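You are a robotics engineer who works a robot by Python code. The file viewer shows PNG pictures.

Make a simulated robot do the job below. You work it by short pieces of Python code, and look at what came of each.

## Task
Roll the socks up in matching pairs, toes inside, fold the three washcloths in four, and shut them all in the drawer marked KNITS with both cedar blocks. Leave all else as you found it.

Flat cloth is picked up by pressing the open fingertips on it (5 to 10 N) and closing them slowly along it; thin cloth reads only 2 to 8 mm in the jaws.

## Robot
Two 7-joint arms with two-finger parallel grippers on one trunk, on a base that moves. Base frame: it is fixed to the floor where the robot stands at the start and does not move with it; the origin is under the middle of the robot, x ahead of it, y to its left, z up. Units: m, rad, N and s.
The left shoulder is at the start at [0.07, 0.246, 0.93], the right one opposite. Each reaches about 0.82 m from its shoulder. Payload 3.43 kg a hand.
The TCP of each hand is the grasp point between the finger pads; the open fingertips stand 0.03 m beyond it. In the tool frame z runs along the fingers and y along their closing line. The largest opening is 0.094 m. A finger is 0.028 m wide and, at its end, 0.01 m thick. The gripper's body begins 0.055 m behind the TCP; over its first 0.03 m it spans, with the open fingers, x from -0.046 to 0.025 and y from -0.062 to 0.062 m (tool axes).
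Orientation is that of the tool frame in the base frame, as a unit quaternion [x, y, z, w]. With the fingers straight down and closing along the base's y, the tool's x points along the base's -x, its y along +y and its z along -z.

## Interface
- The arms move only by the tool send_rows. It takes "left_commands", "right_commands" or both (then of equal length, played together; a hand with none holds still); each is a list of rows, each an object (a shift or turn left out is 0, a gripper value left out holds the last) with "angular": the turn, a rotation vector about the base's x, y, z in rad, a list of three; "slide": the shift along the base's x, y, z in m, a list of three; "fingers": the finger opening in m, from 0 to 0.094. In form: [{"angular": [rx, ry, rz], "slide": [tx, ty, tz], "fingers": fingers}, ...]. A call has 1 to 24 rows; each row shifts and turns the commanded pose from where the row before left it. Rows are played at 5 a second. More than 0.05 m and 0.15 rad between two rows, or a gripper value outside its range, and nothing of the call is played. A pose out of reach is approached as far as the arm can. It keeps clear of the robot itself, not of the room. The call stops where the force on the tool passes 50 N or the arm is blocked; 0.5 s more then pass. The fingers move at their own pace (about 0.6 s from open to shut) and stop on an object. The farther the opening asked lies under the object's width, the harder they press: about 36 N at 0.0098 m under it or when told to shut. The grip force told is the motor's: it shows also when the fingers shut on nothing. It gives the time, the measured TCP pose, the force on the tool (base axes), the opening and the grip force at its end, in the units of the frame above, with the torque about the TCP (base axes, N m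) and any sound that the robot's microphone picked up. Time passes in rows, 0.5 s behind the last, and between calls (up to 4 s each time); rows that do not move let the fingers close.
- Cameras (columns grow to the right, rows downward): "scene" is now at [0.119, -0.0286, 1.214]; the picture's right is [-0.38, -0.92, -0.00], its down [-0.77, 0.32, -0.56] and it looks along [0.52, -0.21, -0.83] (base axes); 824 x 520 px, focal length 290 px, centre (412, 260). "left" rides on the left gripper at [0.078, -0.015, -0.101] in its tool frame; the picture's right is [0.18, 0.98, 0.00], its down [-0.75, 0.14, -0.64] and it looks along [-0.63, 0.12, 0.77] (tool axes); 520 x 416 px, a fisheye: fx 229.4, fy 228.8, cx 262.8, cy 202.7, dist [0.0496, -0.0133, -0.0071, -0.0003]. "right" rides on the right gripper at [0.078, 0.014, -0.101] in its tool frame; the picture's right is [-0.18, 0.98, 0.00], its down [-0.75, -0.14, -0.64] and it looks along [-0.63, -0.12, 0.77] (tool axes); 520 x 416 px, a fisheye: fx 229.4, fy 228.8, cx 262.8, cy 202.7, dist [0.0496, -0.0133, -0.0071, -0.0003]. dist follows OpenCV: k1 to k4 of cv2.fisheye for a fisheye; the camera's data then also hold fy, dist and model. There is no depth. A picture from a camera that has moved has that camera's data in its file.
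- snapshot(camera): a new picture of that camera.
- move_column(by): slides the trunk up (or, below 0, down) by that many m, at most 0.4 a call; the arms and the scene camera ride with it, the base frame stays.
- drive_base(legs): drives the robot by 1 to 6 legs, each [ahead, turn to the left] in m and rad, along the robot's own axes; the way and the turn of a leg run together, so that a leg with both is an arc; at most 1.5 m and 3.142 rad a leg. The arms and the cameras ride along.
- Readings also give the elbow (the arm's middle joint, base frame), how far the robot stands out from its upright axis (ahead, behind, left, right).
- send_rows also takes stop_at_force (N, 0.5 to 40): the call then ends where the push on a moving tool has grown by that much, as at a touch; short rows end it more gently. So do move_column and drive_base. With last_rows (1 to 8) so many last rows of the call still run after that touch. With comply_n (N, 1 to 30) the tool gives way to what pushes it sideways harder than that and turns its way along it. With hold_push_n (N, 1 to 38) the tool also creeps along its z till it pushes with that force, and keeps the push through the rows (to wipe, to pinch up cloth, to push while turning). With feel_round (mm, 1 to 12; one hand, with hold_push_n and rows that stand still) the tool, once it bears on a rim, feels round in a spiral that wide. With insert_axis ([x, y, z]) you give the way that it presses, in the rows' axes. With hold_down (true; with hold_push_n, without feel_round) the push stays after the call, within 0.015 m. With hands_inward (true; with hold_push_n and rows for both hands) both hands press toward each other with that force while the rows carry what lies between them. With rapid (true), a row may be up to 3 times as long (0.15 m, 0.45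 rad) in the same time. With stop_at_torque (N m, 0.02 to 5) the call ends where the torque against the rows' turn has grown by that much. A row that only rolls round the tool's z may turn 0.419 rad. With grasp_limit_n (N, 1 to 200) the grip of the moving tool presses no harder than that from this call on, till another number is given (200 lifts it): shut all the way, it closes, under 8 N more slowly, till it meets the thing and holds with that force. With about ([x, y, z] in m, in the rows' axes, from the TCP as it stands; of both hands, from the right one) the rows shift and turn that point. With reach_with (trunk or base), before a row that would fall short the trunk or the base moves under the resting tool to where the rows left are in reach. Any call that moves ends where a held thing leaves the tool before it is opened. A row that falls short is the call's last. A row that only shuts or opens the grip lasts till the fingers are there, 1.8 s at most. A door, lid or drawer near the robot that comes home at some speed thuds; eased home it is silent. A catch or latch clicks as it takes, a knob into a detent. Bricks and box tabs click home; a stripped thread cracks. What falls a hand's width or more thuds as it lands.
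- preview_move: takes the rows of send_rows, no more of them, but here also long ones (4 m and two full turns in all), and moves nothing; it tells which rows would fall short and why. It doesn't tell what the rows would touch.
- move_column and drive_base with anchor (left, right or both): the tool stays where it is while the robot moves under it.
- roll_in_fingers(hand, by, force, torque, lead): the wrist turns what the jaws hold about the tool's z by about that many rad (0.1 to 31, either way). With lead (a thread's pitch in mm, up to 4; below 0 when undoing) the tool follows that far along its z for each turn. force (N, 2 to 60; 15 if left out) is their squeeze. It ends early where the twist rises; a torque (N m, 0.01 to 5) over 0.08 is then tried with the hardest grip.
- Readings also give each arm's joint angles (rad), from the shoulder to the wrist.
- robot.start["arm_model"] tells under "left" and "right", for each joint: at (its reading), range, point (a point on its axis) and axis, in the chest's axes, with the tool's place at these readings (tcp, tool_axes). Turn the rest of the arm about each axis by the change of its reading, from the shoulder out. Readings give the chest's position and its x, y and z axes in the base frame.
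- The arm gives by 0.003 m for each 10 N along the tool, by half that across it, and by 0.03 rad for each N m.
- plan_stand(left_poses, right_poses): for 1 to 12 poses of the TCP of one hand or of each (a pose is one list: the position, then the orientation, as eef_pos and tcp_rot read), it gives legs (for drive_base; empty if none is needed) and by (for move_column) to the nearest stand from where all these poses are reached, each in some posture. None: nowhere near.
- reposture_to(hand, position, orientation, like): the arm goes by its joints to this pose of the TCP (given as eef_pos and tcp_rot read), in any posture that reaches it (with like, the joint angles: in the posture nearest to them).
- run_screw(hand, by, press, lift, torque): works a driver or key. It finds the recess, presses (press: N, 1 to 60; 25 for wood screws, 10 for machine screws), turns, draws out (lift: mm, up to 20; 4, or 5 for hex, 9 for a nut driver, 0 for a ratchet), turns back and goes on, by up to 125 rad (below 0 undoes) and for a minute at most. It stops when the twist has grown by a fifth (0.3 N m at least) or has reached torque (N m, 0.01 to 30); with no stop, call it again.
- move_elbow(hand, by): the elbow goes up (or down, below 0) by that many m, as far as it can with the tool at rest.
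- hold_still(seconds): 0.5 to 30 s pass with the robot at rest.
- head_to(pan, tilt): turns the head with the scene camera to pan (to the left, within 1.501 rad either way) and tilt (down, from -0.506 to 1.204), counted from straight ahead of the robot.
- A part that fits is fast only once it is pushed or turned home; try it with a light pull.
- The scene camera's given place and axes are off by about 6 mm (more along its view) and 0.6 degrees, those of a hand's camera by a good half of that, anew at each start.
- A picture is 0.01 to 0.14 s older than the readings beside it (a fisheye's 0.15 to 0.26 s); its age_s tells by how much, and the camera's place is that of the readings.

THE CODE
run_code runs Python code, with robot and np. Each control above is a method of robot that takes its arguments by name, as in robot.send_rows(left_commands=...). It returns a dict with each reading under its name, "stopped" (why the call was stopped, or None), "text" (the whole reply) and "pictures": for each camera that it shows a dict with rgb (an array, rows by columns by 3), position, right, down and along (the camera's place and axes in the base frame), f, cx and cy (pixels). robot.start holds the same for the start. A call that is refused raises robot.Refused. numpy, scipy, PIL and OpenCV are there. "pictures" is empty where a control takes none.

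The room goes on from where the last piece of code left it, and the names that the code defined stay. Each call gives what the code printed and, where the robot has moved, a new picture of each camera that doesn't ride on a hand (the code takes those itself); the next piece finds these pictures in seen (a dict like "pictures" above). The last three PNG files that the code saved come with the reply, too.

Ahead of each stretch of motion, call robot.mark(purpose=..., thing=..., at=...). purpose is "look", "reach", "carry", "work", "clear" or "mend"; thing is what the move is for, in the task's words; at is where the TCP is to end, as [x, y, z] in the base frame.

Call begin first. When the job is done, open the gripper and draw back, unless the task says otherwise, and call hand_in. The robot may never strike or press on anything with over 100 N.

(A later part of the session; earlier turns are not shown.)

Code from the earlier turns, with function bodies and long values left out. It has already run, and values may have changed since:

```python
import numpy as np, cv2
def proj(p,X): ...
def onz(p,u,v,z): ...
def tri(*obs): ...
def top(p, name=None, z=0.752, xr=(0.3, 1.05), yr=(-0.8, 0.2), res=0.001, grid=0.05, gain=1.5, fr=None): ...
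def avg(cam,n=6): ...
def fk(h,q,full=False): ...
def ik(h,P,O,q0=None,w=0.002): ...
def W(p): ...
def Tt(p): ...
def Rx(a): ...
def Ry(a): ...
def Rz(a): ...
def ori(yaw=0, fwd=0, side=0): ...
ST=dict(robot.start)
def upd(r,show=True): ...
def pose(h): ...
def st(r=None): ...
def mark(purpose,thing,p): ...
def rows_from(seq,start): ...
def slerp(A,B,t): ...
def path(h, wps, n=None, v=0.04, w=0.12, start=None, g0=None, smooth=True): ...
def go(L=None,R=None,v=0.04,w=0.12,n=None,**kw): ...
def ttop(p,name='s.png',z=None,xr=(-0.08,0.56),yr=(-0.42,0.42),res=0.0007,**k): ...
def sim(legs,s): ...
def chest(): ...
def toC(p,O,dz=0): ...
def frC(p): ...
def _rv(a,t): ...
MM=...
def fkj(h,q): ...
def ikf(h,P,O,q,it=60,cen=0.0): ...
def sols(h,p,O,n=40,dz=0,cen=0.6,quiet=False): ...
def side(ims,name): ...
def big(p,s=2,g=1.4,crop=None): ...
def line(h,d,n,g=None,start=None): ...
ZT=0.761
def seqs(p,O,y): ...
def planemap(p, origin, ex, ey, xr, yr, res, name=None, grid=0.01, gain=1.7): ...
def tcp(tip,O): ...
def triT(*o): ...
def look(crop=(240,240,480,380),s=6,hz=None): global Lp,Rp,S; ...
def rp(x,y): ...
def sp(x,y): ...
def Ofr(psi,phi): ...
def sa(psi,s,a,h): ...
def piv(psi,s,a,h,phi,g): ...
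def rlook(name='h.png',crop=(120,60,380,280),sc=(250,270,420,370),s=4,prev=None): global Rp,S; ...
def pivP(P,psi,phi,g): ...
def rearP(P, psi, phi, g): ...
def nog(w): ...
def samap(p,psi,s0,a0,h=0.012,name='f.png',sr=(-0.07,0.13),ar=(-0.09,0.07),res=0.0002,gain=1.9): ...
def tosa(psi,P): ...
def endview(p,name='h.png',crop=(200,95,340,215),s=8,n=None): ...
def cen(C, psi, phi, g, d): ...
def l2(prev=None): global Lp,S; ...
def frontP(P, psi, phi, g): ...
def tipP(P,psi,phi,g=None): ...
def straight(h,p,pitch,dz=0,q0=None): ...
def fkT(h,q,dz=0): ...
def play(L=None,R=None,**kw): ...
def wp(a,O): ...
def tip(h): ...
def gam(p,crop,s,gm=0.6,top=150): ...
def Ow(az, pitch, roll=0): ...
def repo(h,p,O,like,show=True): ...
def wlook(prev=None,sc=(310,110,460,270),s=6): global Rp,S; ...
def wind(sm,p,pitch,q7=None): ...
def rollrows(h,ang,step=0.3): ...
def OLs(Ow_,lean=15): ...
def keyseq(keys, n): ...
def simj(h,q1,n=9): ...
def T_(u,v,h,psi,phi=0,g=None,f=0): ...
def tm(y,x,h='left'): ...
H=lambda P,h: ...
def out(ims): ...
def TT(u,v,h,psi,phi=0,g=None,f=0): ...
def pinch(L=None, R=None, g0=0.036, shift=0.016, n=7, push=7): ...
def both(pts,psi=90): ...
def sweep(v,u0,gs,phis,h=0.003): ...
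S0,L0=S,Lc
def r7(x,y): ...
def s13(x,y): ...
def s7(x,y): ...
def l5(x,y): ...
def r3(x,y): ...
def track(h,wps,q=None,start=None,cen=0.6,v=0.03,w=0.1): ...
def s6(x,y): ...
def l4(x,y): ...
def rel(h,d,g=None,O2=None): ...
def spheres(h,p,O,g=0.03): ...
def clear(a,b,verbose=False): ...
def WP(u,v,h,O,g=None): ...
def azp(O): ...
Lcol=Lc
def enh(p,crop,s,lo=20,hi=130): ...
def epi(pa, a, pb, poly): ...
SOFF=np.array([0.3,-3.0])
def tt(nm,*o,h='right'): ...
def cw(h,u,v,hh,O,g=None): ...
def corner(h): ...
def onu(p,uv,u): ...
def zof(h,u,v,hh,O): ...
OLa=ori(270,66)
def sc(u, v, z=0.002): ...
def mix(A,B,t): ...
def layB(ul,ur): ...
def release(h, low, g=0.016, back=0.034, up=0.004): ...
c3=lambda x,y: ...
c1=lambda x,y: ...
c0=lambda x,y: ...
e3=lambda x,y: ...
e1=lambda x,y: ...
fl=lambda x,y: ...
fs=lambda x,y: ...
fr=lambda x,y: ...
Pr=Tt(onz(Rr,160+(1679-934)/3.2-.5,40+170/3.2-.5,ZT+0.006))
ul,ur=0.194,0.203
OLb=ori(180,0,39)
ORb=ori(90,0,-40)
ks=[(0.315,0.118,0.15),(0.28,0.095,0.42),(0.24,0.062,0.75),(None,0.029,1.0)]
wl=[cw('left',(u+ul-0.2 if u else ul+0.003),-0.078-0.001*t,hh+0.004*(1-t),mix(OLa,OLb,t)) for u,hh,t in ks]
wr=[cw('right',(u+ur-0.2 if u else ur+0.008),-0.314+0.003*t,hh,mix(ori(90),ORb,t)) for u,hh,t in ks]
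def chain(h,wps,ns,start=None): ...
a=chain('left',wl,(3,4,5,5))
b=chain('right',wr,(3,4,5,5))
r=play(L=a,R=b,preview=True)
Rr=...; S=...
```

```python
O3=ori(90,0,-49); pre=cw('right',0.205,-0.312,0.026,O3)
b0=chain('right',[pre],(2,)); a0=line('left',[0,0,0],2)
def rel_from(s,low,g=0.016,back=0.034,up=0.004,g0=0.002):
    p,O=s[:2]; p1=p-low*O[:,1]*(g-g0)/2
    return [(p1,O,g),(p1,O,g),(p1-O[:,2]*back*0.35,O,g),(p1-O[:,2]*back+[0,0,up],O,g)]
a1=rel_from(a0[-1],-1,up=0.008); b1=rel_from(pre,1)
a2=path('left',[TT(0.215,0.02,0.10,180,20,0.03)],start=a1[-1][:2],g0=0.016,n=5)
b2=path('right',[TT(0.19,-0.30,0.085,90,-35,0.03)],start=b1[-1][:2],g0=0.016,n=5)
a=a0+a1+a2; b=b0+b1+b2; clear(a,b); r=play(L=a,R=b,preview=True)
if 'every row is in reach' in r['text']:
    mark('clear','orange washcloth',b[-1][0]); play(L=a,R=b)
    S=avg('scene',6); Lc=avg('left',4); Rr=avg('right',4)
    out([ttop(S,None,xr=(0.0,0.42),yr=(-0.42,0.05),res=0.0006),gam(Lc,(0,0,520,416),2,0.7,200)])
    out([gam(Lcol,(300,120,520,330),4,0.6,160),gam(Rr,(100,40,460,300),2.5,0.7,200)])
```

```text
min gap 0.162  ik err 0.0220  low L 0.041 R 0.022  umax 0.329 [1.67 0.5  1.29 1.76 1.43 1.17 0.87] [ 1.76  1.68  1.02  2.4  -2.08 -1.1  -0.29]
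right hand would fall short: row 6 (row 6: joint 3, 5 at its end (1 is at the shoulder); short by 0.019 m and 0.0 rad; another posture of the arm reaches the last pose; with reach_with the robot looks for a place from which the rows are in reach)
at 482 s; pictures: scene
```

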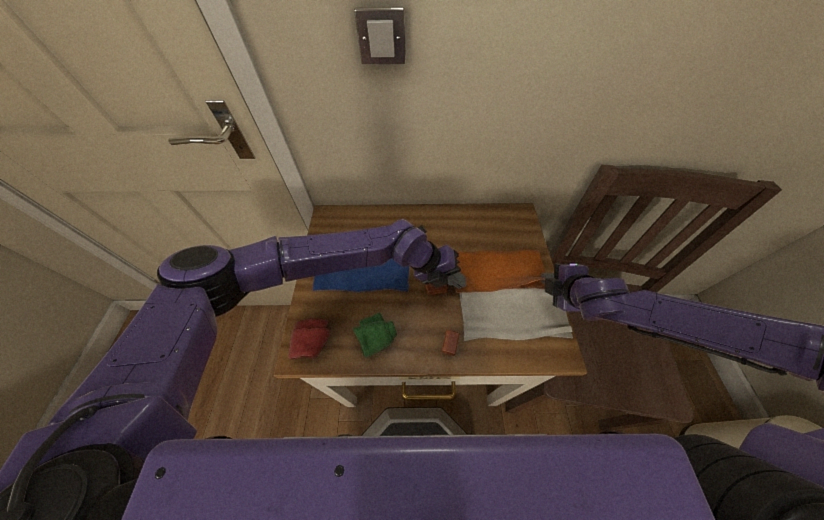

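```python
for tl,t2 in ((-45,-41),(-43,-40),(-41,-38)):
    O3=ori(90,0,tl); pre=cw('right',0.205,-0.312,0.026,O3)
    b0=chain('right',[pre],(2,)); b1=rel_from(pre,1)
    tp=b1[-1][0]+0.03*O3[:,2]; O4=ori(90,0,t2); b1[-1]=(tcp(tp,O4),O4,0.016)
    b2=path('right',[TT(0.19,-0.29,0.085,90,-25,0.03)],start=b1[-1][:2],g0=0.016,n=5)
    b=b0+b1+b2; clear(a,b); r=play(L=a,R=b,preview=True)
    if 'every row is in reach' in r['text']: break
if 'every row is in reach' in r['text']:
    mark('clear','orange washcloth',b[-1][0]); play(L=a,R=b)
    S=avg('scene',6); Lc=avg('left',4); Rr=avg('right',4)
    out([ttop(S,None,xr=(0.0,0.42),yr=(-0.42,0.05),res=0.0006),gam(Lc,(0,0,520,416),2,0.7,200)])
    out([gam(Lcol,(300,120,520,330),4,0.6,160),gam(Rr,(100,40,460,300),2.5,0.7,200)])
```

```text
min gap 0.162  ik err 0.0000  low L 0.041 R 0.028  umax 0.329 [1.67 0.5  1.29 1.76 1.43 1.17 0.87] [ 1.77  1.55  1.09  2.32 -1.76 -1.26 -0.31]
every row is in reach
["left joints allow a turn about the tool's z of: [3.84, -3.142]", "right joints allow a turn about the tool's z of: [3.316, -2.618]"]
  L [0.2149 0.0301 0.8896] z [ 0.   -0.34 -0.94] y [-0.   -0.94  0.34] gap 0.031 gF 0.1 F [-1.0, 0.4, 0.6] q [1.6  0.51 1.37 1.76 1.34 1.25 0.86]
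  R [ 0.1776 -0.2897  0.8734] z [ 0.42 -0.01 -0.91] y [-0.91 -0.   -0.42] gap 0.031 gF 0.1 F [-0.1, 0.7, -0.2] q [ 2.15  1.54  0.7   2.32 -1.76 -1.26 -0.3 ]
at 485 s; pictures: scene, p082.png, p083.png
```

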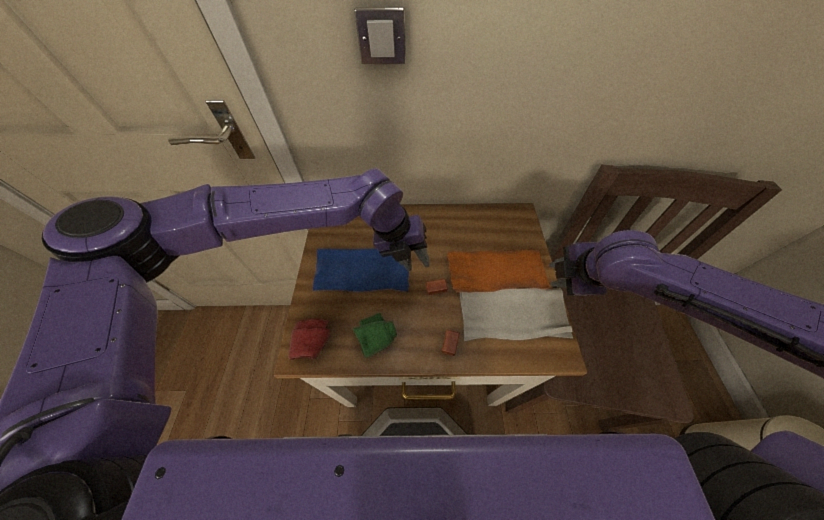

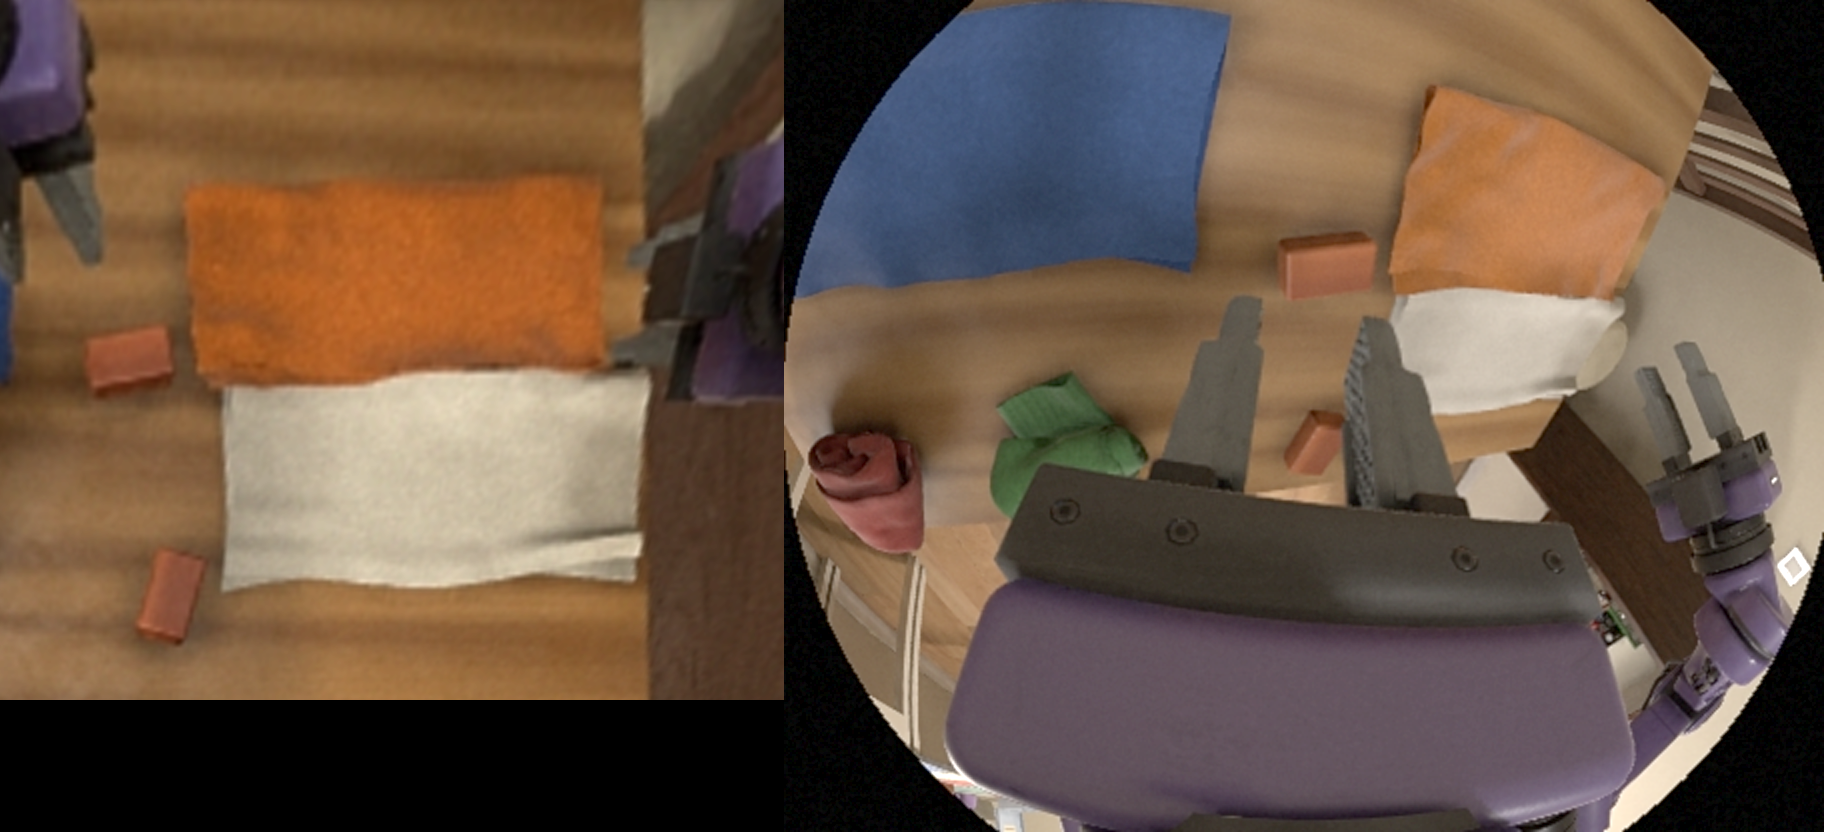

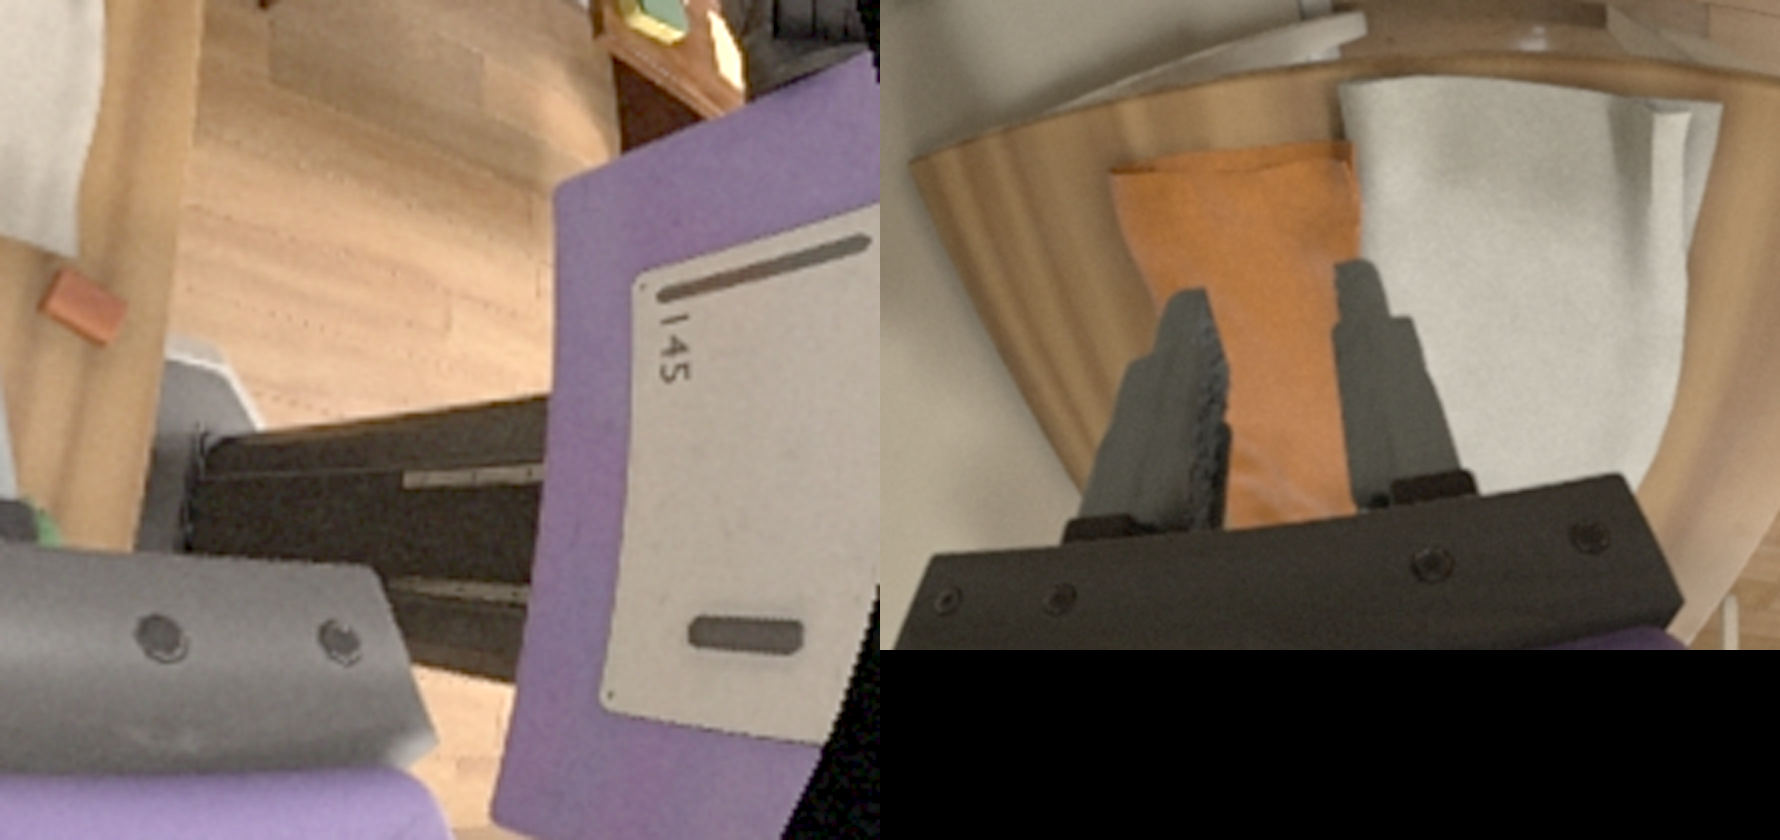

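```python
c=lambda x,y:(300+x/4-.5,120+y/4-.5)
print(ST['robot x, y, heading'],Tt(ST['chest position']),ST['stands out'])
for z in (0.15,0.2,0.25,0.3,0.35,0.4):
    print(z,'foot',Tt(onz(Lcol,*c(205,445),z)).round(3),Tt(onz(Lcol,*c(188,550),z)).round(3),'oct',Tt(onz(Lcol,*c(222,355),z)).round(3),Tt(onz(Lcol,*c(170,343),z)).round(3),'| scene oct',Tt(onz(S,383,405,z)).round(3),Tt(onz(S,441,405,z)).round(3))
for u in (-0.12,-0.15,-0.18,-0.21): print(u,'chest bottom corners',onu(Lcol,c(557,187),u).round(3),onu(Lcol,c(492,820),u).round(3),'col',onu(Lcol,c(547,395),u).round(3),onu(Lcol,c(515,683),u).round(3))
for z in (1.15,1.2,1.25): print('chest top front',Tt(onz(S,412,433,z)).round(3),Tt(onz(S,165,437,z)).round(3),Tt(onz(S,660,432,z)).round(3))
```

```text
[0.2109, -0.279, 0.182] [-0.2560306   0.03433278  1.1272    ] [0.58, 0.27, 0.43, 0.6]
0.15 foot [-0.376 -0.079  0.15 ] [-0.376  0.068  0.15 ] oct [-0.384 -0.211  0.15 ] [-0.299 -0.209  0.15 ] | scene oct [-0.     0.147  0.15 ] [-0.001 -0.079  0.15 ]
0.2 foot [-0.348 -0.072  0.2  ] [-0.349  0.069  0.2  ] oct [-0.355 -0.197  0.2  ] [-0.274 -0.195  0.2  ] | scene oct [-0.006  0.143  0.2  ] [-0.006 -0.075  0.2  ]
0.25 foot [-0.321 -0.064  0.25 ] [-0.321  0.071  0.25 ] oct [-0.327 -0.183  0.25 ] [-0.25  -0.181  0.25 ] | scene oct [-0.011  0.138  0.25 ] [-0.011 -0.07   0.25 ]
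0.3 foot [-0.293 -0.056  0.3  ] [-0.293  0.072  0.3  ] oct [-0.299 -0.17   0.3  ] [-0.226 -0.168  0.3  ] | scene oct [-0.016  0.134  0.3  ] [-0.016 -0.066  0.3  ]
0.35 foot [-0.265 -0.048  0.35 ] [-0.265  0.074  0.35 ] oct [-0.271 -0.156  0.35 ] [-0.201 -0.154  0.35 ] | scene oct [-0.021  0.129  0.35 ] [-0.022 -0.061  0.35 ]
0.4 foot [-0.237 -0.04   0.4  ] [-0.238  0.075  0.4  ] oct [-0.243 -0.142  0.4  ] [-0.177 -0.141  0.4  ] | scene oct [-0.027  0.125  0.4  ] [-0.027 -0.057  0.4  ]
-0.12 chest bottom corners [-0.12  -0.121  0.975] [-0.12   0.197  0.974] col [-0.12  -0.011  0.968] [-0.12  0.13  0.97]
-0.15 chest bottom corners [-0.15  -0.138  0.95 ] [-0.15   0.204  0.949] col [-0.15  -0.02   0.943] [-0.15   0.133  0.944]
-0.18 chest bottom corners [-0.18  -0.156  0.925] [-0.18   0.212  0.924] col [-0.18  -0.029  0.917] [-0.18   0.135  0.919]
-0.21 chest bottom corners [-0.21  -0.174  0.899] [-0.21   0.22   0.899] col [-0.21  -0.037  0.891] [-0.21   0.137  0.893]
chest top front [-0.125  0.034  1.15 ] [-0.128  0.223  1.15 ] [-0.125 -0.157  1.15 ]
chest top front [-0.127  0.034  1.2  ] [-0.129  0.187  1.2  ] [-0.127 -0.12   1.2  ]
chest top front [-0.128  0.034  1.25 ] [-0.13  0.15  1.25] [-0.128 -0.084  1.25 ]
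at 485 s; pictures: none, as the robot has not moved
```

```python
p,O=pose('right')
mark('reach','drawer marked KNITS',p+np.array([-0.14,0,0]))
r=upd(robot.drive_base(legs=[[-0.14,0.0]]))
print(ST['robot x, y, heading'],Tt(ST['chest position']))
S=avg('scene',8)
out([gam(S,(300,290,560,400),7,0.7,200)])
```

```text
L [0.0792 0.0306 0.8881] z [ 0.   -0.34 -0.94] y [-0.   -0.94  0.34] gap 0.031 gF 0.1 F [-0.1, 0.7, -0.1] q [1.6  0.51 1.37 1.76 1.34 1.25 0.86]
  R [ 0.0417 -0.2893  0.872 ] z [ 0.42 -0.01 -0.91] y [-0.91 -0.   -0.42] gap 0.031 gF 0.0 F [1.0, 1.1, -0.1] q [ 2.15  1.54  0.7   2.32 -1.76 -1.26 -0.3 ]
[0.072, -0.303, 0.173] [-0.3911335   0.03465878  1.1272    ]
at 487 s; pictures: scene, p084.png
```

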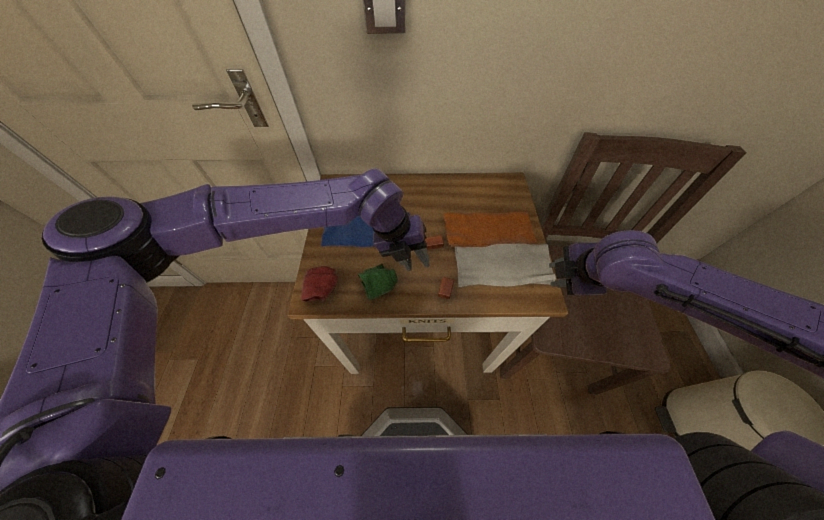

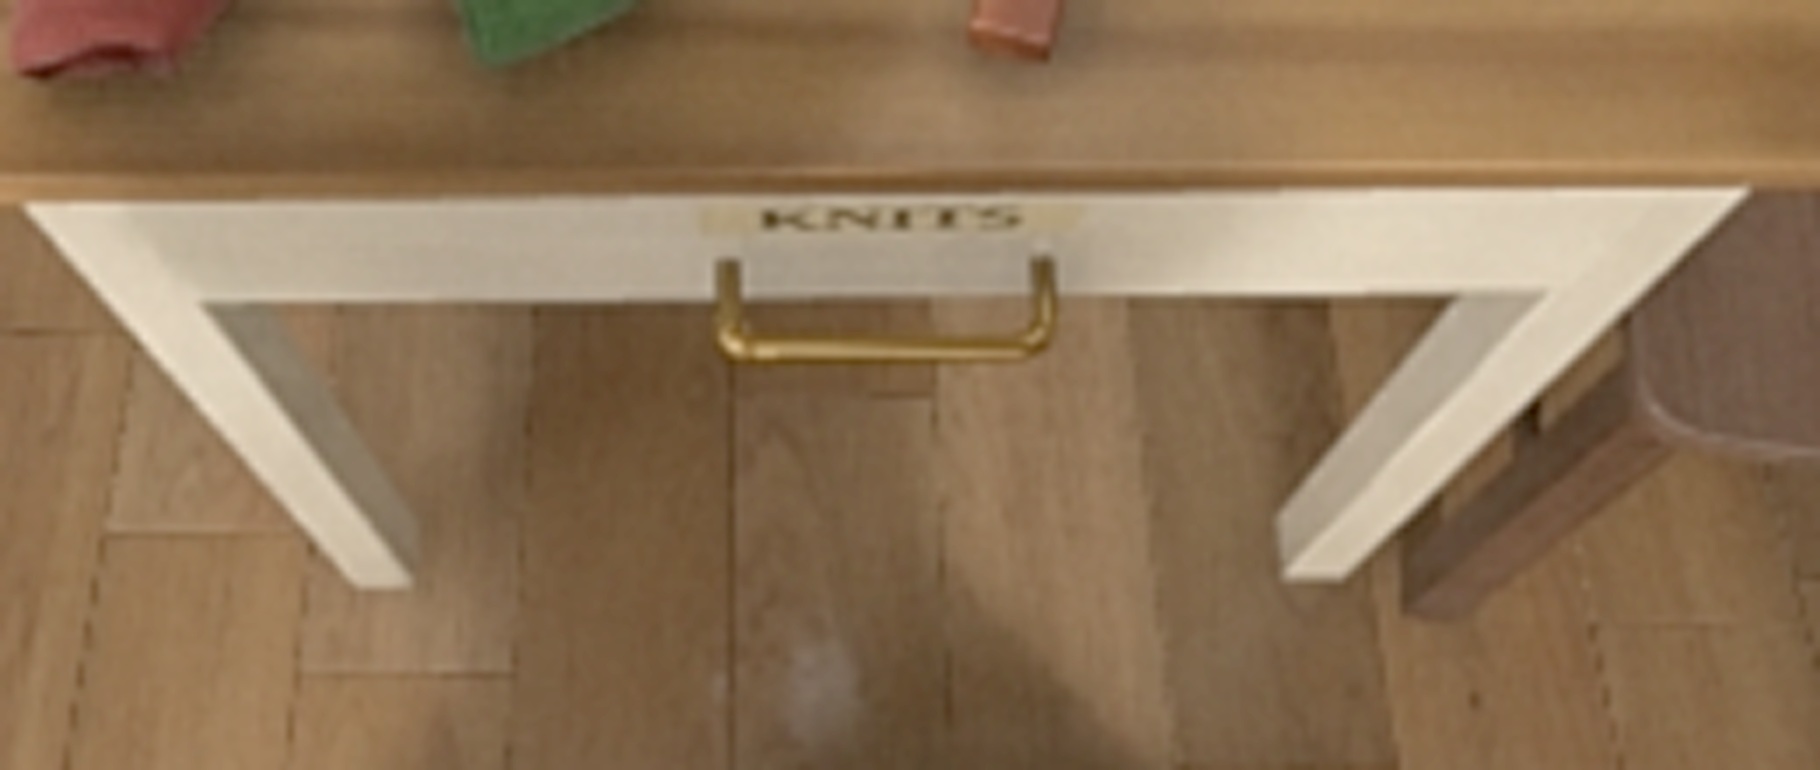

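```python
f7=lambda x,y:(300+x/7-.5+SOFF[0],290+y/7-.5+SOFF[1])
out([gam(S0,(380,360,480,410),9,0.7,200),ttop(S,None,xr=(-0.08,0.52),yr=(-0.40,0.40),res=0.0008)])
print('edge',Tt(onz(S,*f7(900,172),ZT)).round(3),Tt(onz(S,*f7(100,178),ZT)).round(3),Tt(onz(S,*f7(1700,164),ZT)).round(3))
print('leg feet',Tt(onz(S,*f7(355,588),0)).round(3),Tt(onz(S,*f7(412,588),0)).round(3),Tt(onz(S,*f7(1285,579),0)).round(3),Tt(onz(S,*f7(1343,579),0)).round(3))
for u in (0.005,0.015,0.025): print(u,'posts',onu(S,f7(728,263),u).round(3),onu(S,f7(1042,260),u).round(3),'low edge',onu(S,f7(200,303),u).round(3),onu(S,f7(1548,293),u).round(3))
for z in (0.66,0.67,0.68): print(z,'bar',Tt(onz(S,*f7(890,351),z)).round(3))
```

```text
edge [ 0.    -0.005  0.761] [-0.001  0.267  0.761] [ 0.003 -0.278  0.761]
leg feet [0.022 0.319 0.   ] [0.022 0.282 0.   ] [ 0.026 -0.298  0.   ] [ 0.026 -0.336  0.   ]
0.005 posts [0.005 0.056 0.66 ] [ 0.005 -0.064  0.663] low edge [0.005 0.27  0.615] [ 0.005 -0.27   0.624]
0.015 posts [0.015 0.057 0.632] [ 0.015 -0.068  0.635] low edge [0.015 0.278 0.586] [ 0.015 -0.281  0.595]
0.025 posts [0.025 0.058 0.605] [ 0.025 -0.071  0.608] low edge [0.025 0.287 0.557] [ 0.025 -0.293  0.566]
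0.66 bar [-0.029 -0.005  0.66 ]
0.67 bar [-0.033 -0.005  0.67 ]
0.68 bar [-0.036 -0.004  0.68 ]
at 487 s; pictures: p085.png
```

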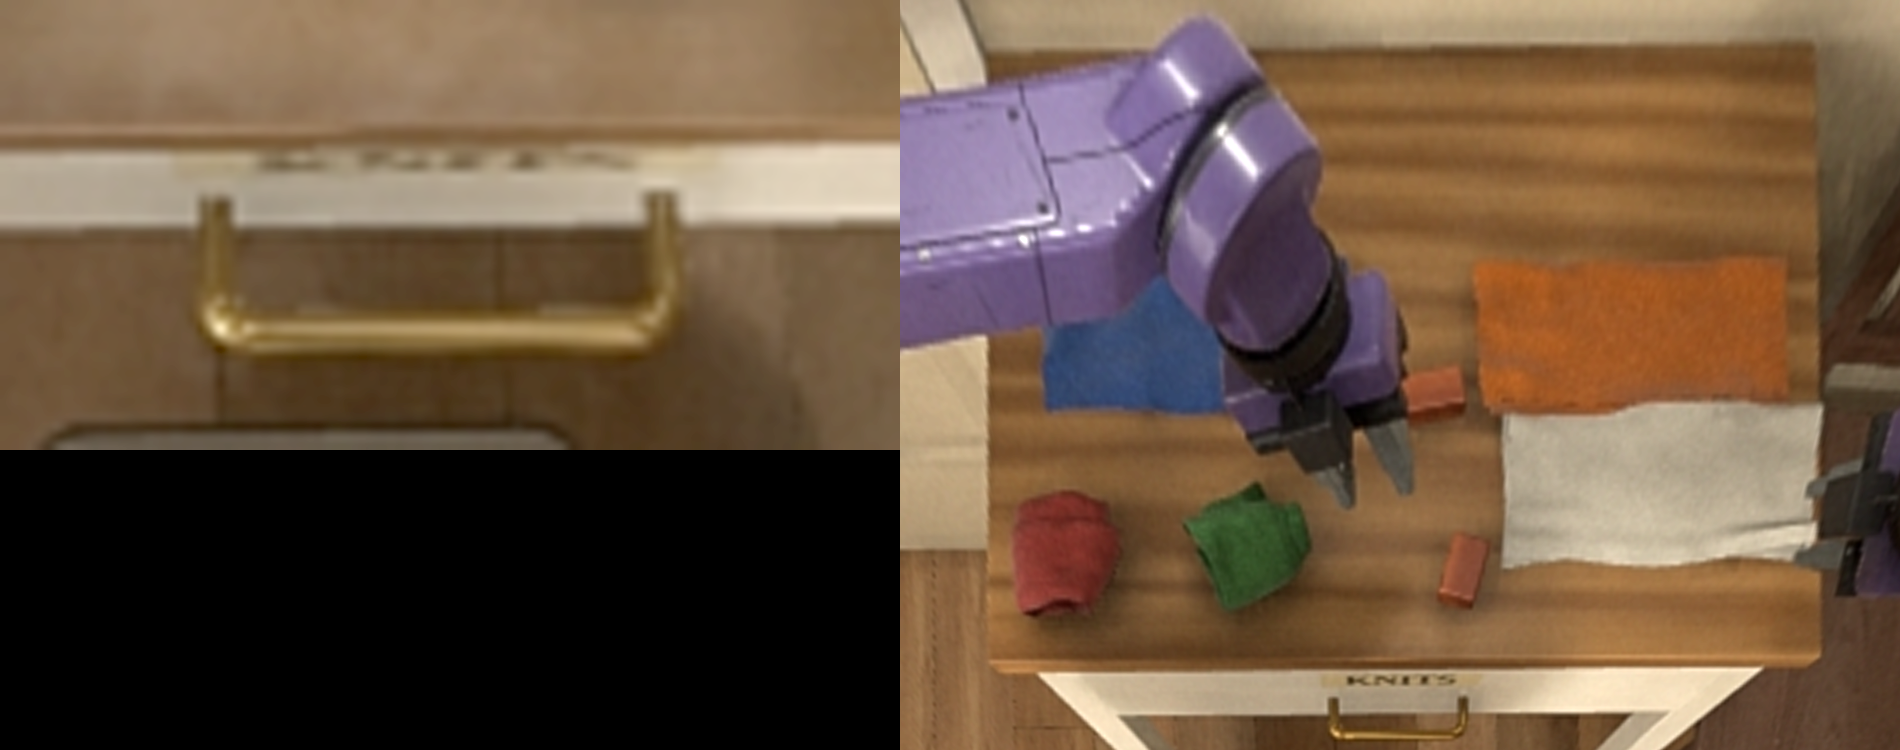

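```python
g9=lambda x,y:(380+x/9-.5+SOFF[0],360+y/9-.5+SOFF[1])
print(triT((S,*f7(738,347)),(S0,*g9(228,327))),triT((S,*f7(1035,343)),(S0,*g9(650,325))),triT((S,*f7(728,263)),(S0,*g9(216,202))))
OH=ori(90,20,-76); BAR=np.array([-0.028,-0.004,0.66])
pre=BAR-0.06*OH[:,2]
O1=ori(90,8,-45)
wr=[(tcp([-0.045,-0.21,0.81],O1),O1,0.035),(tcp(pre,OH),OH,0.035)]
wl=[TT(0.255,0.165,0.075,180,0,0.05)]
b=path('right',wr); a=path('left',wl,n=len(b)); clear(a,b); play(L=a,R=b,preview=True)
for p,O,g in b: print((p+0.03*O[:,2]).round(3),(p+O@[0.088,0.014,-0.11]).round(3),(p-0.19*O[:,2]).round(3))
```

```text
(array([-0.0288,  0.0512,  0.6631]), [0.0006, 0.0006]) (array([-0.0294, -0.0592,  0.6691]), [0.0006, 0.0006]) (array([4.000e-04, 5.480e-02, 6.724e-01]), [0.0009, 0.0009])
min gap 0.230  ik err 0.1058  low L 0.147 R -0.133  umax 0.369 [1.63 0.23 1.16 0.87 1.42 1.57 0.12] [ 2.71  2.52 -0.97  1.87 -1.99  0.85 -2.87]
right hand would fall short: row 2, 3, 4, 5, 6, 8, 9, 10, 11 (row 2: joint 4 at its end (1 is at the shoulder); short by 0.004 m and 0.017 rad; another posture of the arm reaches the last pose; with reach_with the robot looks for a place from which the rows are in reach)
[ 0.041 -0.279  0.84 ] [-0.035 -0.369  0.957] [-0.061 -0.282  1.035]
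[ 0.014 -0.257  0.83 ] [-0.071 -0.352  0.936] [-0.106 -0.269  1.014]
[-0.013 -0.235  0.821] [-0.106 -0.336  0.915] [-0.15  -0.256  0.992]
[-0.041 -0.213  0.811] [-0.139 -0.319  0.893] [-0.192 -0.243  0.968]
[-0.05  -0.185  0.792] [-0.151 -0.296  0.862] [-0.213 -0.222  0.934]
[-0.055 -0.156  0.77 ] [-0.159 -0.27   0.83 ] [-0.229 -0.2    0.897]
[-0.061 -0.127  0.748] [-0.166 -0.245  0.798] [-0.244 -0.178  0.86 ]
[-0.067 -0.098  0.727] [-0.173 -0.22   0.765] [-0.257 -0.156  0.821]
[-0.073 -0.068  0.706] [-0.178 -0.194  0.733] [-0.269 -0.133  0.783]
[-0.079 -0.039  0.684] [-0.183 -0.168  0.701] [-0.279 -0.111  0.743]
[-0.083 -0.025  0.674] [-0.185 -0.155  0.685] [-0.283 -0.1    0.724]
at 487 s; pictures: scene
```

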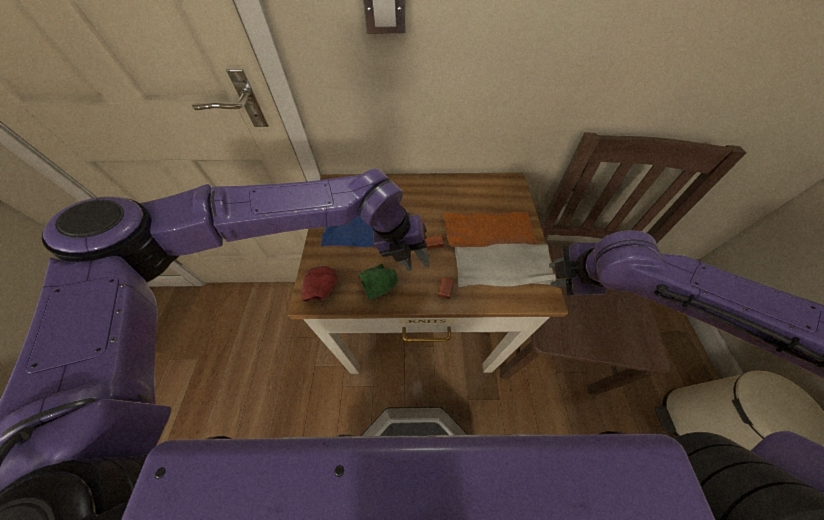

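```python
BAR=np.array([-0.029,-0.004,0.666])
def trk(h,seq,q=None,cen=0.6):
    q=np.array(ST[h+'_joint angles']) if q is None else q; worst=0;mm=9;qs=[];els=[]
    for p,O,g in seq:
        P,OO=toC(p,O,0); qn,e,ps=ikf(h,P,OO,q,25,cen); worst=max(worst,e); mm=min(mm,(qn-MM[h]['lo']).min(),(MM[h]['hi']-qn).min()); qs.append(np.abs(qn-q).max()); q=qn; els.append(frC(ps[3]))
    return worst,mm,max(qs),q,np.array(els)
res=[]
for h,sg in (('right',1),('left',-1)):
  for yaw in (90,270):
    for f in (15,30,45):
      for sd in (50,62,75):
        s1=1 if yaw==90 else -1
        OH=ori(yaw,sg*s1*f,-s1*sd); Om=ori(yaw if h=='right' else (yaw+180)/2,sg*s1*f*0.5 if h=='right' else 0,-s1*15 if h=='right' else 0)
        wps=[(tcp([-0.075,-0.13*sg,0.80],Om),Om,None),(tcp(BAR-0.05*OH[:,2],OH),OH,None),(tcp(BAR+0.012*OH[:,2],OH),OH,None),(tcp(BAR+0.012*OH[:,2]-[0.23,0,0],OH),OH,None)]
        e,mm,dq,q,els=trk(h,path(h,wps,v=0.04,w=0.12))
        if e<0.003: print(h,yaw,f,sd,'err %.3f margin %.2f dq %.2f'%(e,mm,dq),q.round(2),els[-1].round(2))
```

```text
left 90 15 50 err 0.000 margin 0.18 dq 0.19 [ 0.25  0.32  1.07  1.89 -1.48  2.   -0.3 ] [-0.26  0.35  0.85]
left 90 15 62 err 0.000 margin 0.17 dq 0.21 [ 0.06  0.34  1.18  1.74 -1.78  1.91 -0.29] [-0.31  0.35  0.84]
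left 90 15 75 err 0.000 margin 0.16 dq 0.27 [-0.03  0.3   1.24  1.55 -2.06  1.92 -0.25] [-0.34  0.34  0.84]
left 90 30 50 err 0.000 margin 0.14 dq 0.17 [ 0.53  0.33  0.82  1.97 -1.37  1.81  0.01] [-0.2   0.35  0.87]
left 90 30 62 err 0.000 margin 0.13 dq 0.18 [ 0.36  0.37  0.9   1.83 -1.65  1.81 -0.07] [-0.24  0.36  0.86]
left 90 30 75 err 0.000 margin 0.13 dq 0.20 [ 0.23  0.36  0.98  1.66 -1.93  1.82 -0.11] [-0.27  0.36  0.85]
left 90 45 50 err 0.000 margin 0.11 dq 0.18 [ 0.69  0.37  0.68  1.97 -1.42  1.53  0.33] [-0.16  0.37  0.9 ]
left 90 45 62 err 0.000 margin 0.10 dq 0.19 [ 0.58  0.37  0.71  1.86 -1.63  1.62  0.2 ] [-0.19  0.37  0.88]
left 90 45 75 err 0.000 margin 0.10 dq 0.18 [ 0.48  0.37  0.76  1.73 -1.86  1.69  0.08] [-0.21  0.37  0.87]
left 270 15 50 err 0.000 margin 0.15 dq 0.25 [-0.21  0.44  1.51  1.89 -1.6   1.55  2.82] [-0.38  0.38  0.86]
left 270 15 62 err 0.000 margin 0.10 dq 0.26 [ 0.08  0.33  1.16  1.74 -1.77  1.93  2.84] [-0.31  0.35  0.84]
left 270 45 50 err 0.000 margin 0.12 dq 0.23 [-0.94  0.39  2.44  1.98 -0.18 -0.04  1.89] [-0.53  0.37  0.95]
left 270 45 62 err 0.000 margin 0.12 dq 0.43 [-0.64  0.58  2.09  1.86  1.12 -0.49  0.89] [-0.46  0.42  0.91]
left 270 45 75 err 0.000 margin 0.08 dq 0.48 [-0.19  0.63  1.58  1.73  1.46 -1.    0.91] [-0.37  0.43  0.88]
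at 487 s; pictures: none, as the robot has not moved
```

```python
OH=ori(90,-20,-70); Om=ori(135,0,-12)
wl=[(tcp([-0.04,0.075,0.83],Om),Om,0.034),(tcp([-0.085,0.045,0.745],ori(105,-12,-48)),ori(105,-12,-48),0.034),(tcp(BAR-0.05*OH[:,2],OH),OH,0.034)]
wr=[TT(0.255,-0.195,0.07,180,0,0.05)]
a=path('left',wl); b=path('right',wr,n=len(a)); a=path('left',wl,n=len(b)); clear(a,b); r=play(L=a,R=b,preview=True)
for p,O,g in a: print((p+0.03*O[:,2]).round(3),(p+O@[0.088,0.014,-0.11]).round(3),(p-0.19*O[:,2]).round(3))
```

```text
min gap 0.194  ik err 0.0000  low L -0.116 R 0.131  umax 0.369 [ 0.75  0.35  0.93  1.85 -1.38  1.86 -0.05] [ 1.58  0.46  1.3   0.95 -0.93 -1.61 -2.19]
every row is in reach
[0.071 0.024 0.858] [0.159 0.049 0.997] [0.072 0.091 1.067]
[0.056 0.031 0.854] [0.141 0.038 0.996] [0.056 0.084 1.067]
[0.04  0.038 0.85 ] [0.122 0.028 0.994] [0.039 0.077 1.066]
[0.025 0.045 0.846] [0.101 0.018 0.991] [0.021 0.07  1.064]
[0.01  0.052 0.842] [0.078 0.008 0.987] [0.002 0.063 1.061]
[-0.005  0.059  0.838] [ 0.055 -0.001  0.982] [-0.018  0.056  1.058]
[-0.019  0.065  0.835] [ 0.03  -0.008  0.975] [-0.04   0.05   1.053]
[-0.034  0.072  0.831] [ 0.004 -0.015  0.968] [-0.062  0.045  1.048]
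[-0.043  0.073  0.823] [-0.022 -0.022  0.957] [-0.087  0.04   1.036]
[-0.049  0.07   0.811] [-0.047 -0.029  0.945] [-0.114  0.037  1.019]
[-0.054  0.066  0.8  ] [-0.072 -0.035  0.93 ] [-0.139  0.035  1.   ]
[-0.06   0.062  0.788] [-0.097 -0.039  0.914] [-0.164  0.035  0.98 ]
[-0.066  0.058  0.777] [-0.122 -0.042  0.897] [-0.188  0.036  0.959]
[-0.072  0.054  0.766] [-0.146 -0.043  0.878] [-0.211  0.039  0.936]
[-0.079  0.049  0.755] [-0.169 -0.044  0.858] [-0.233  0.043  0.912]
[-0.085  0.045  0.744] [-0.191 -0.042  0.837] [-0.252  0.048  0.888]
[-0.082  0.038  0.73 ] [-0.203 -0.039  0.814] [-0.259  0.056  0.859]
[-0.079  0.031  0.716] [-0.212 -0.035  0.789] [-0.265  0.065  0.829]
[-0.076  0.024  0.703] [-0.221 -0.03   0.764] [-0.268  0.074  0.799]
[-0.074  0.017  0.689] [-0.227 -0.025  0.738] [-0.268  0.084  0.768]
[-0.073  0.013  0.682] [-0.23  -0.022  0.724] [-0.267  0.088  0.753]
at 487 s; pictures: scene
```

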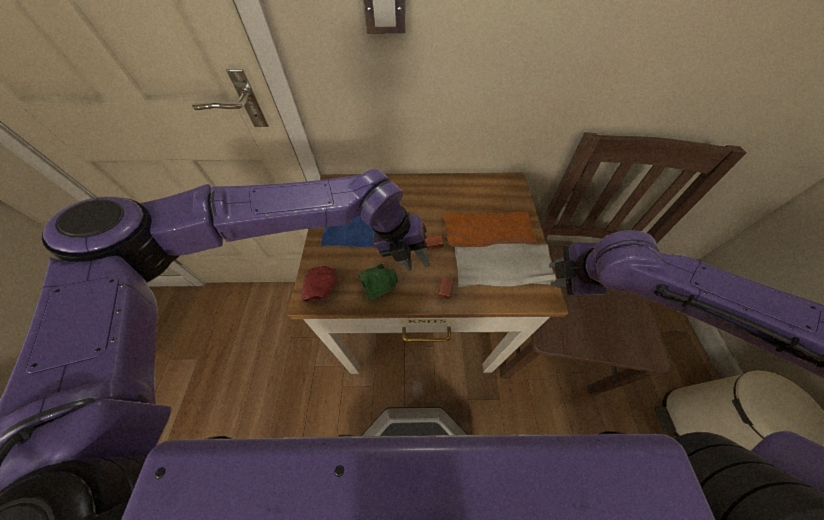

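```python
O1=ori(105,-10,-36)
wl=[(tcp([-0.04,0.075,0.825],Om),Om,0.034),(tcp([-0.07,0.055,0.735],O1),O1,0.034),(tcp(BAR-0.045*OH[:,2],OH),OH,0.034)]
a=path('left',wl,w=0.13); b=path('right',wr,n=len(a)); a=path('left',wl,n=len(b),w=0.13); r=play(L=a,R=b,preview=True)
if 'every row is in reach' in r['text']:
    mark('reach','drawer marked KNITS',a[-1][0]); play(L=a,R=b)
    S=avg('scene',6); Lc=avg('left',6); Rr=avg('right',6)
    il=gam(Lc,(130,40,400,300),3.4,0.8,220).copy()
    for vv in (-0.055,-0.03,0,0.03,0.055):
        uv=proj(Lc,W(BAR+[0,vv,0])); cv2.circle(il,tuple(int(t) for t in (uv+.5-[130,40])*3.4),3,(255,0,0),-1)
    out([il,gam(S,(360,290,480,400),7,0.7,200)])
```

```text
every row is in reach
["left joints allow a turn about the tool's z of: [0.873, -2.967]", "right joints allow a turn about the tool's z of: [5.934, -0.873]"]
  L [-0.0973  0.0216  0.6911] z [ 0.88 -0.34 -0.32] y [-0.34  0.   -0.94] gap 0.0339 gF 0.0 F [-1.6, 0.6, 0.0] q [ 1.17 -0.16  0.46  1.84 -1.01  2.26  0.24]
  R [ 0.2519 -0.1948  0.862 ] z [-0.  0. -1.] y [-0. -1. -0.] gap 0.051 gF 0.1 F [-0.1, 0.2, -1.0] q [ 1.67  0.43  1.08  0.95 -0.78 -1.51 -2.26]
at 492 s; pictures: scene, p086.png
```

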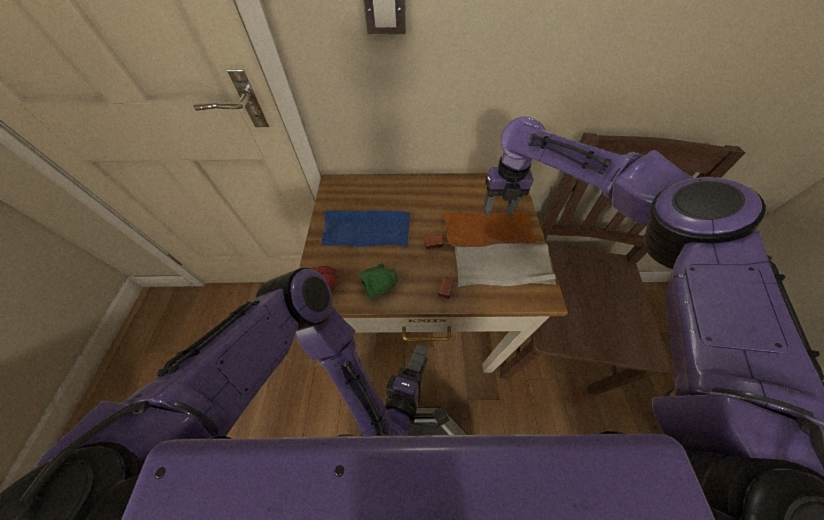

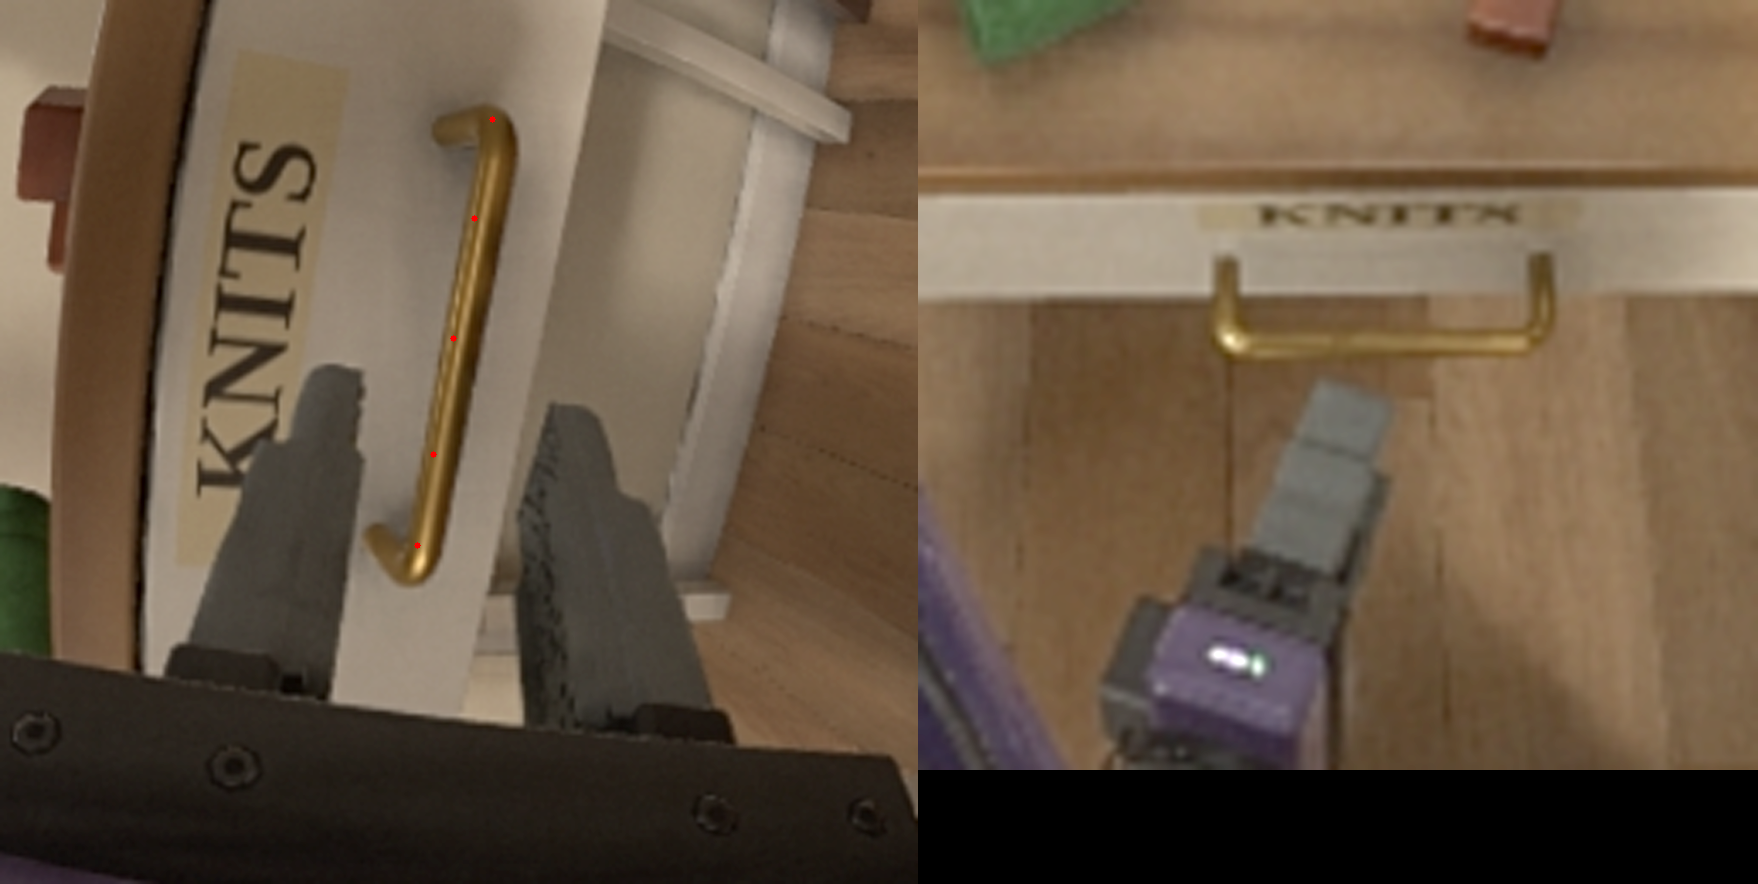

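```python
BAR=np.array([-0.029,-0.004,0.6645])
a=path('left',[(tcp(BAR+0.014*OH[:,2],OH),OH,0.03)],v=0.018); a+=[(a[-1][0],OH,0.0)]
mark('reach','drawer marked KNITS',a[-1][0]); play(L=a)
HND=pose('left')
a=path('left',[(HND[0]+[-0.23,0,0],HND[1],None)],n=16)
r=play(L=a,preview=True)
```

```text
["left joints allow a turn about the tool's z of: [1.047, -2.967]"]
  L [-0.0436  0.0015  0.669 ] z [ 0.88 -0.34 -0.32] y [-0.34 -0.   -0.94] gap 0.0096 gF 36.3 F [-2.6, 0.7, -0.2] q [ 1.15 -0.11  0.52  1.66 -0.89  1.96  0.37]
  R [ 0.2518 -0.1949  0.8617] z [-0.  0. -1.] y [-0. -1. -0.] gap 0.051 gF 0.0 F [0.2, 0.2, -0.8] q [ 1.67  0.43  1.08  0.95 -0.78 -1.51 -2.26]
left hand would fall short: row 14, 15, 16 (row 14: the arm would meet the robot's body; short by 0.012 m and 0.0 rad; no clear posture reaches the last pose from here; it does with the base -0.1 m ahead and 0.0 to the left; it does with the tool turned by [-0.175, -0.035, -0.489] rad about the base axes; with reach_with the robot looks for a place from which the rows are in reach)
at 494 s; pictures: scene
```

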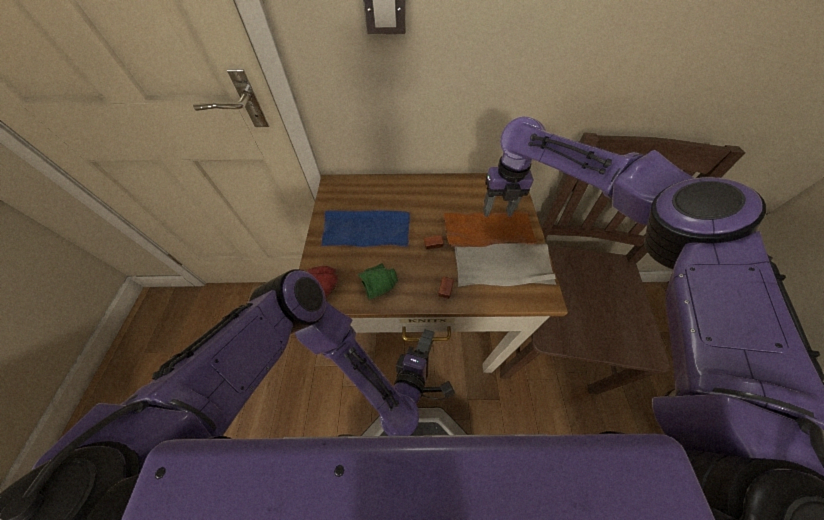

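```python
for f in (-36,-42,-48):
    OH2=ori(90,f,-70); P2_=tcp(BAR+0.015*OH2[:,2],OH2)
    s=path('left',[(P2_,OH2,None)],n=5)+path('left',[(P2_+[-0.245,0,0],OH2,None)],n=12,start=(P2_,OH2))
    print(f); play(L=s,preview=True)
```

```text
-36
left hand would fall short: row 16, 17 (row 16: the arm would meet the robot's body; short by 0.011 m and 0.0 rad; no clear posture reaches the last pose from here; it does with the base -0.1 m ahead and 0.0 to the left; it does with the tool turned by [-0.087, -0.017, -0.244] rad about the base axes; with reach_with the robot looks for a place from which the rows are in reach)
-42
left hand would fall short: row 17 (row 17: the arm would meet the robot's body; short by 0.01 m and 0.0 rad; no clear posture reaches the last pose from here; it does with the base -0.1 m ahead and 0.0 to the left; it does with the tool turned by [-0.157, -0.175, -0.14] rad about the base axes; with reach_with the robot looks for a place from which the rows are in reach)
-48
every row is in reach
at 494 s; pictures: scene
```

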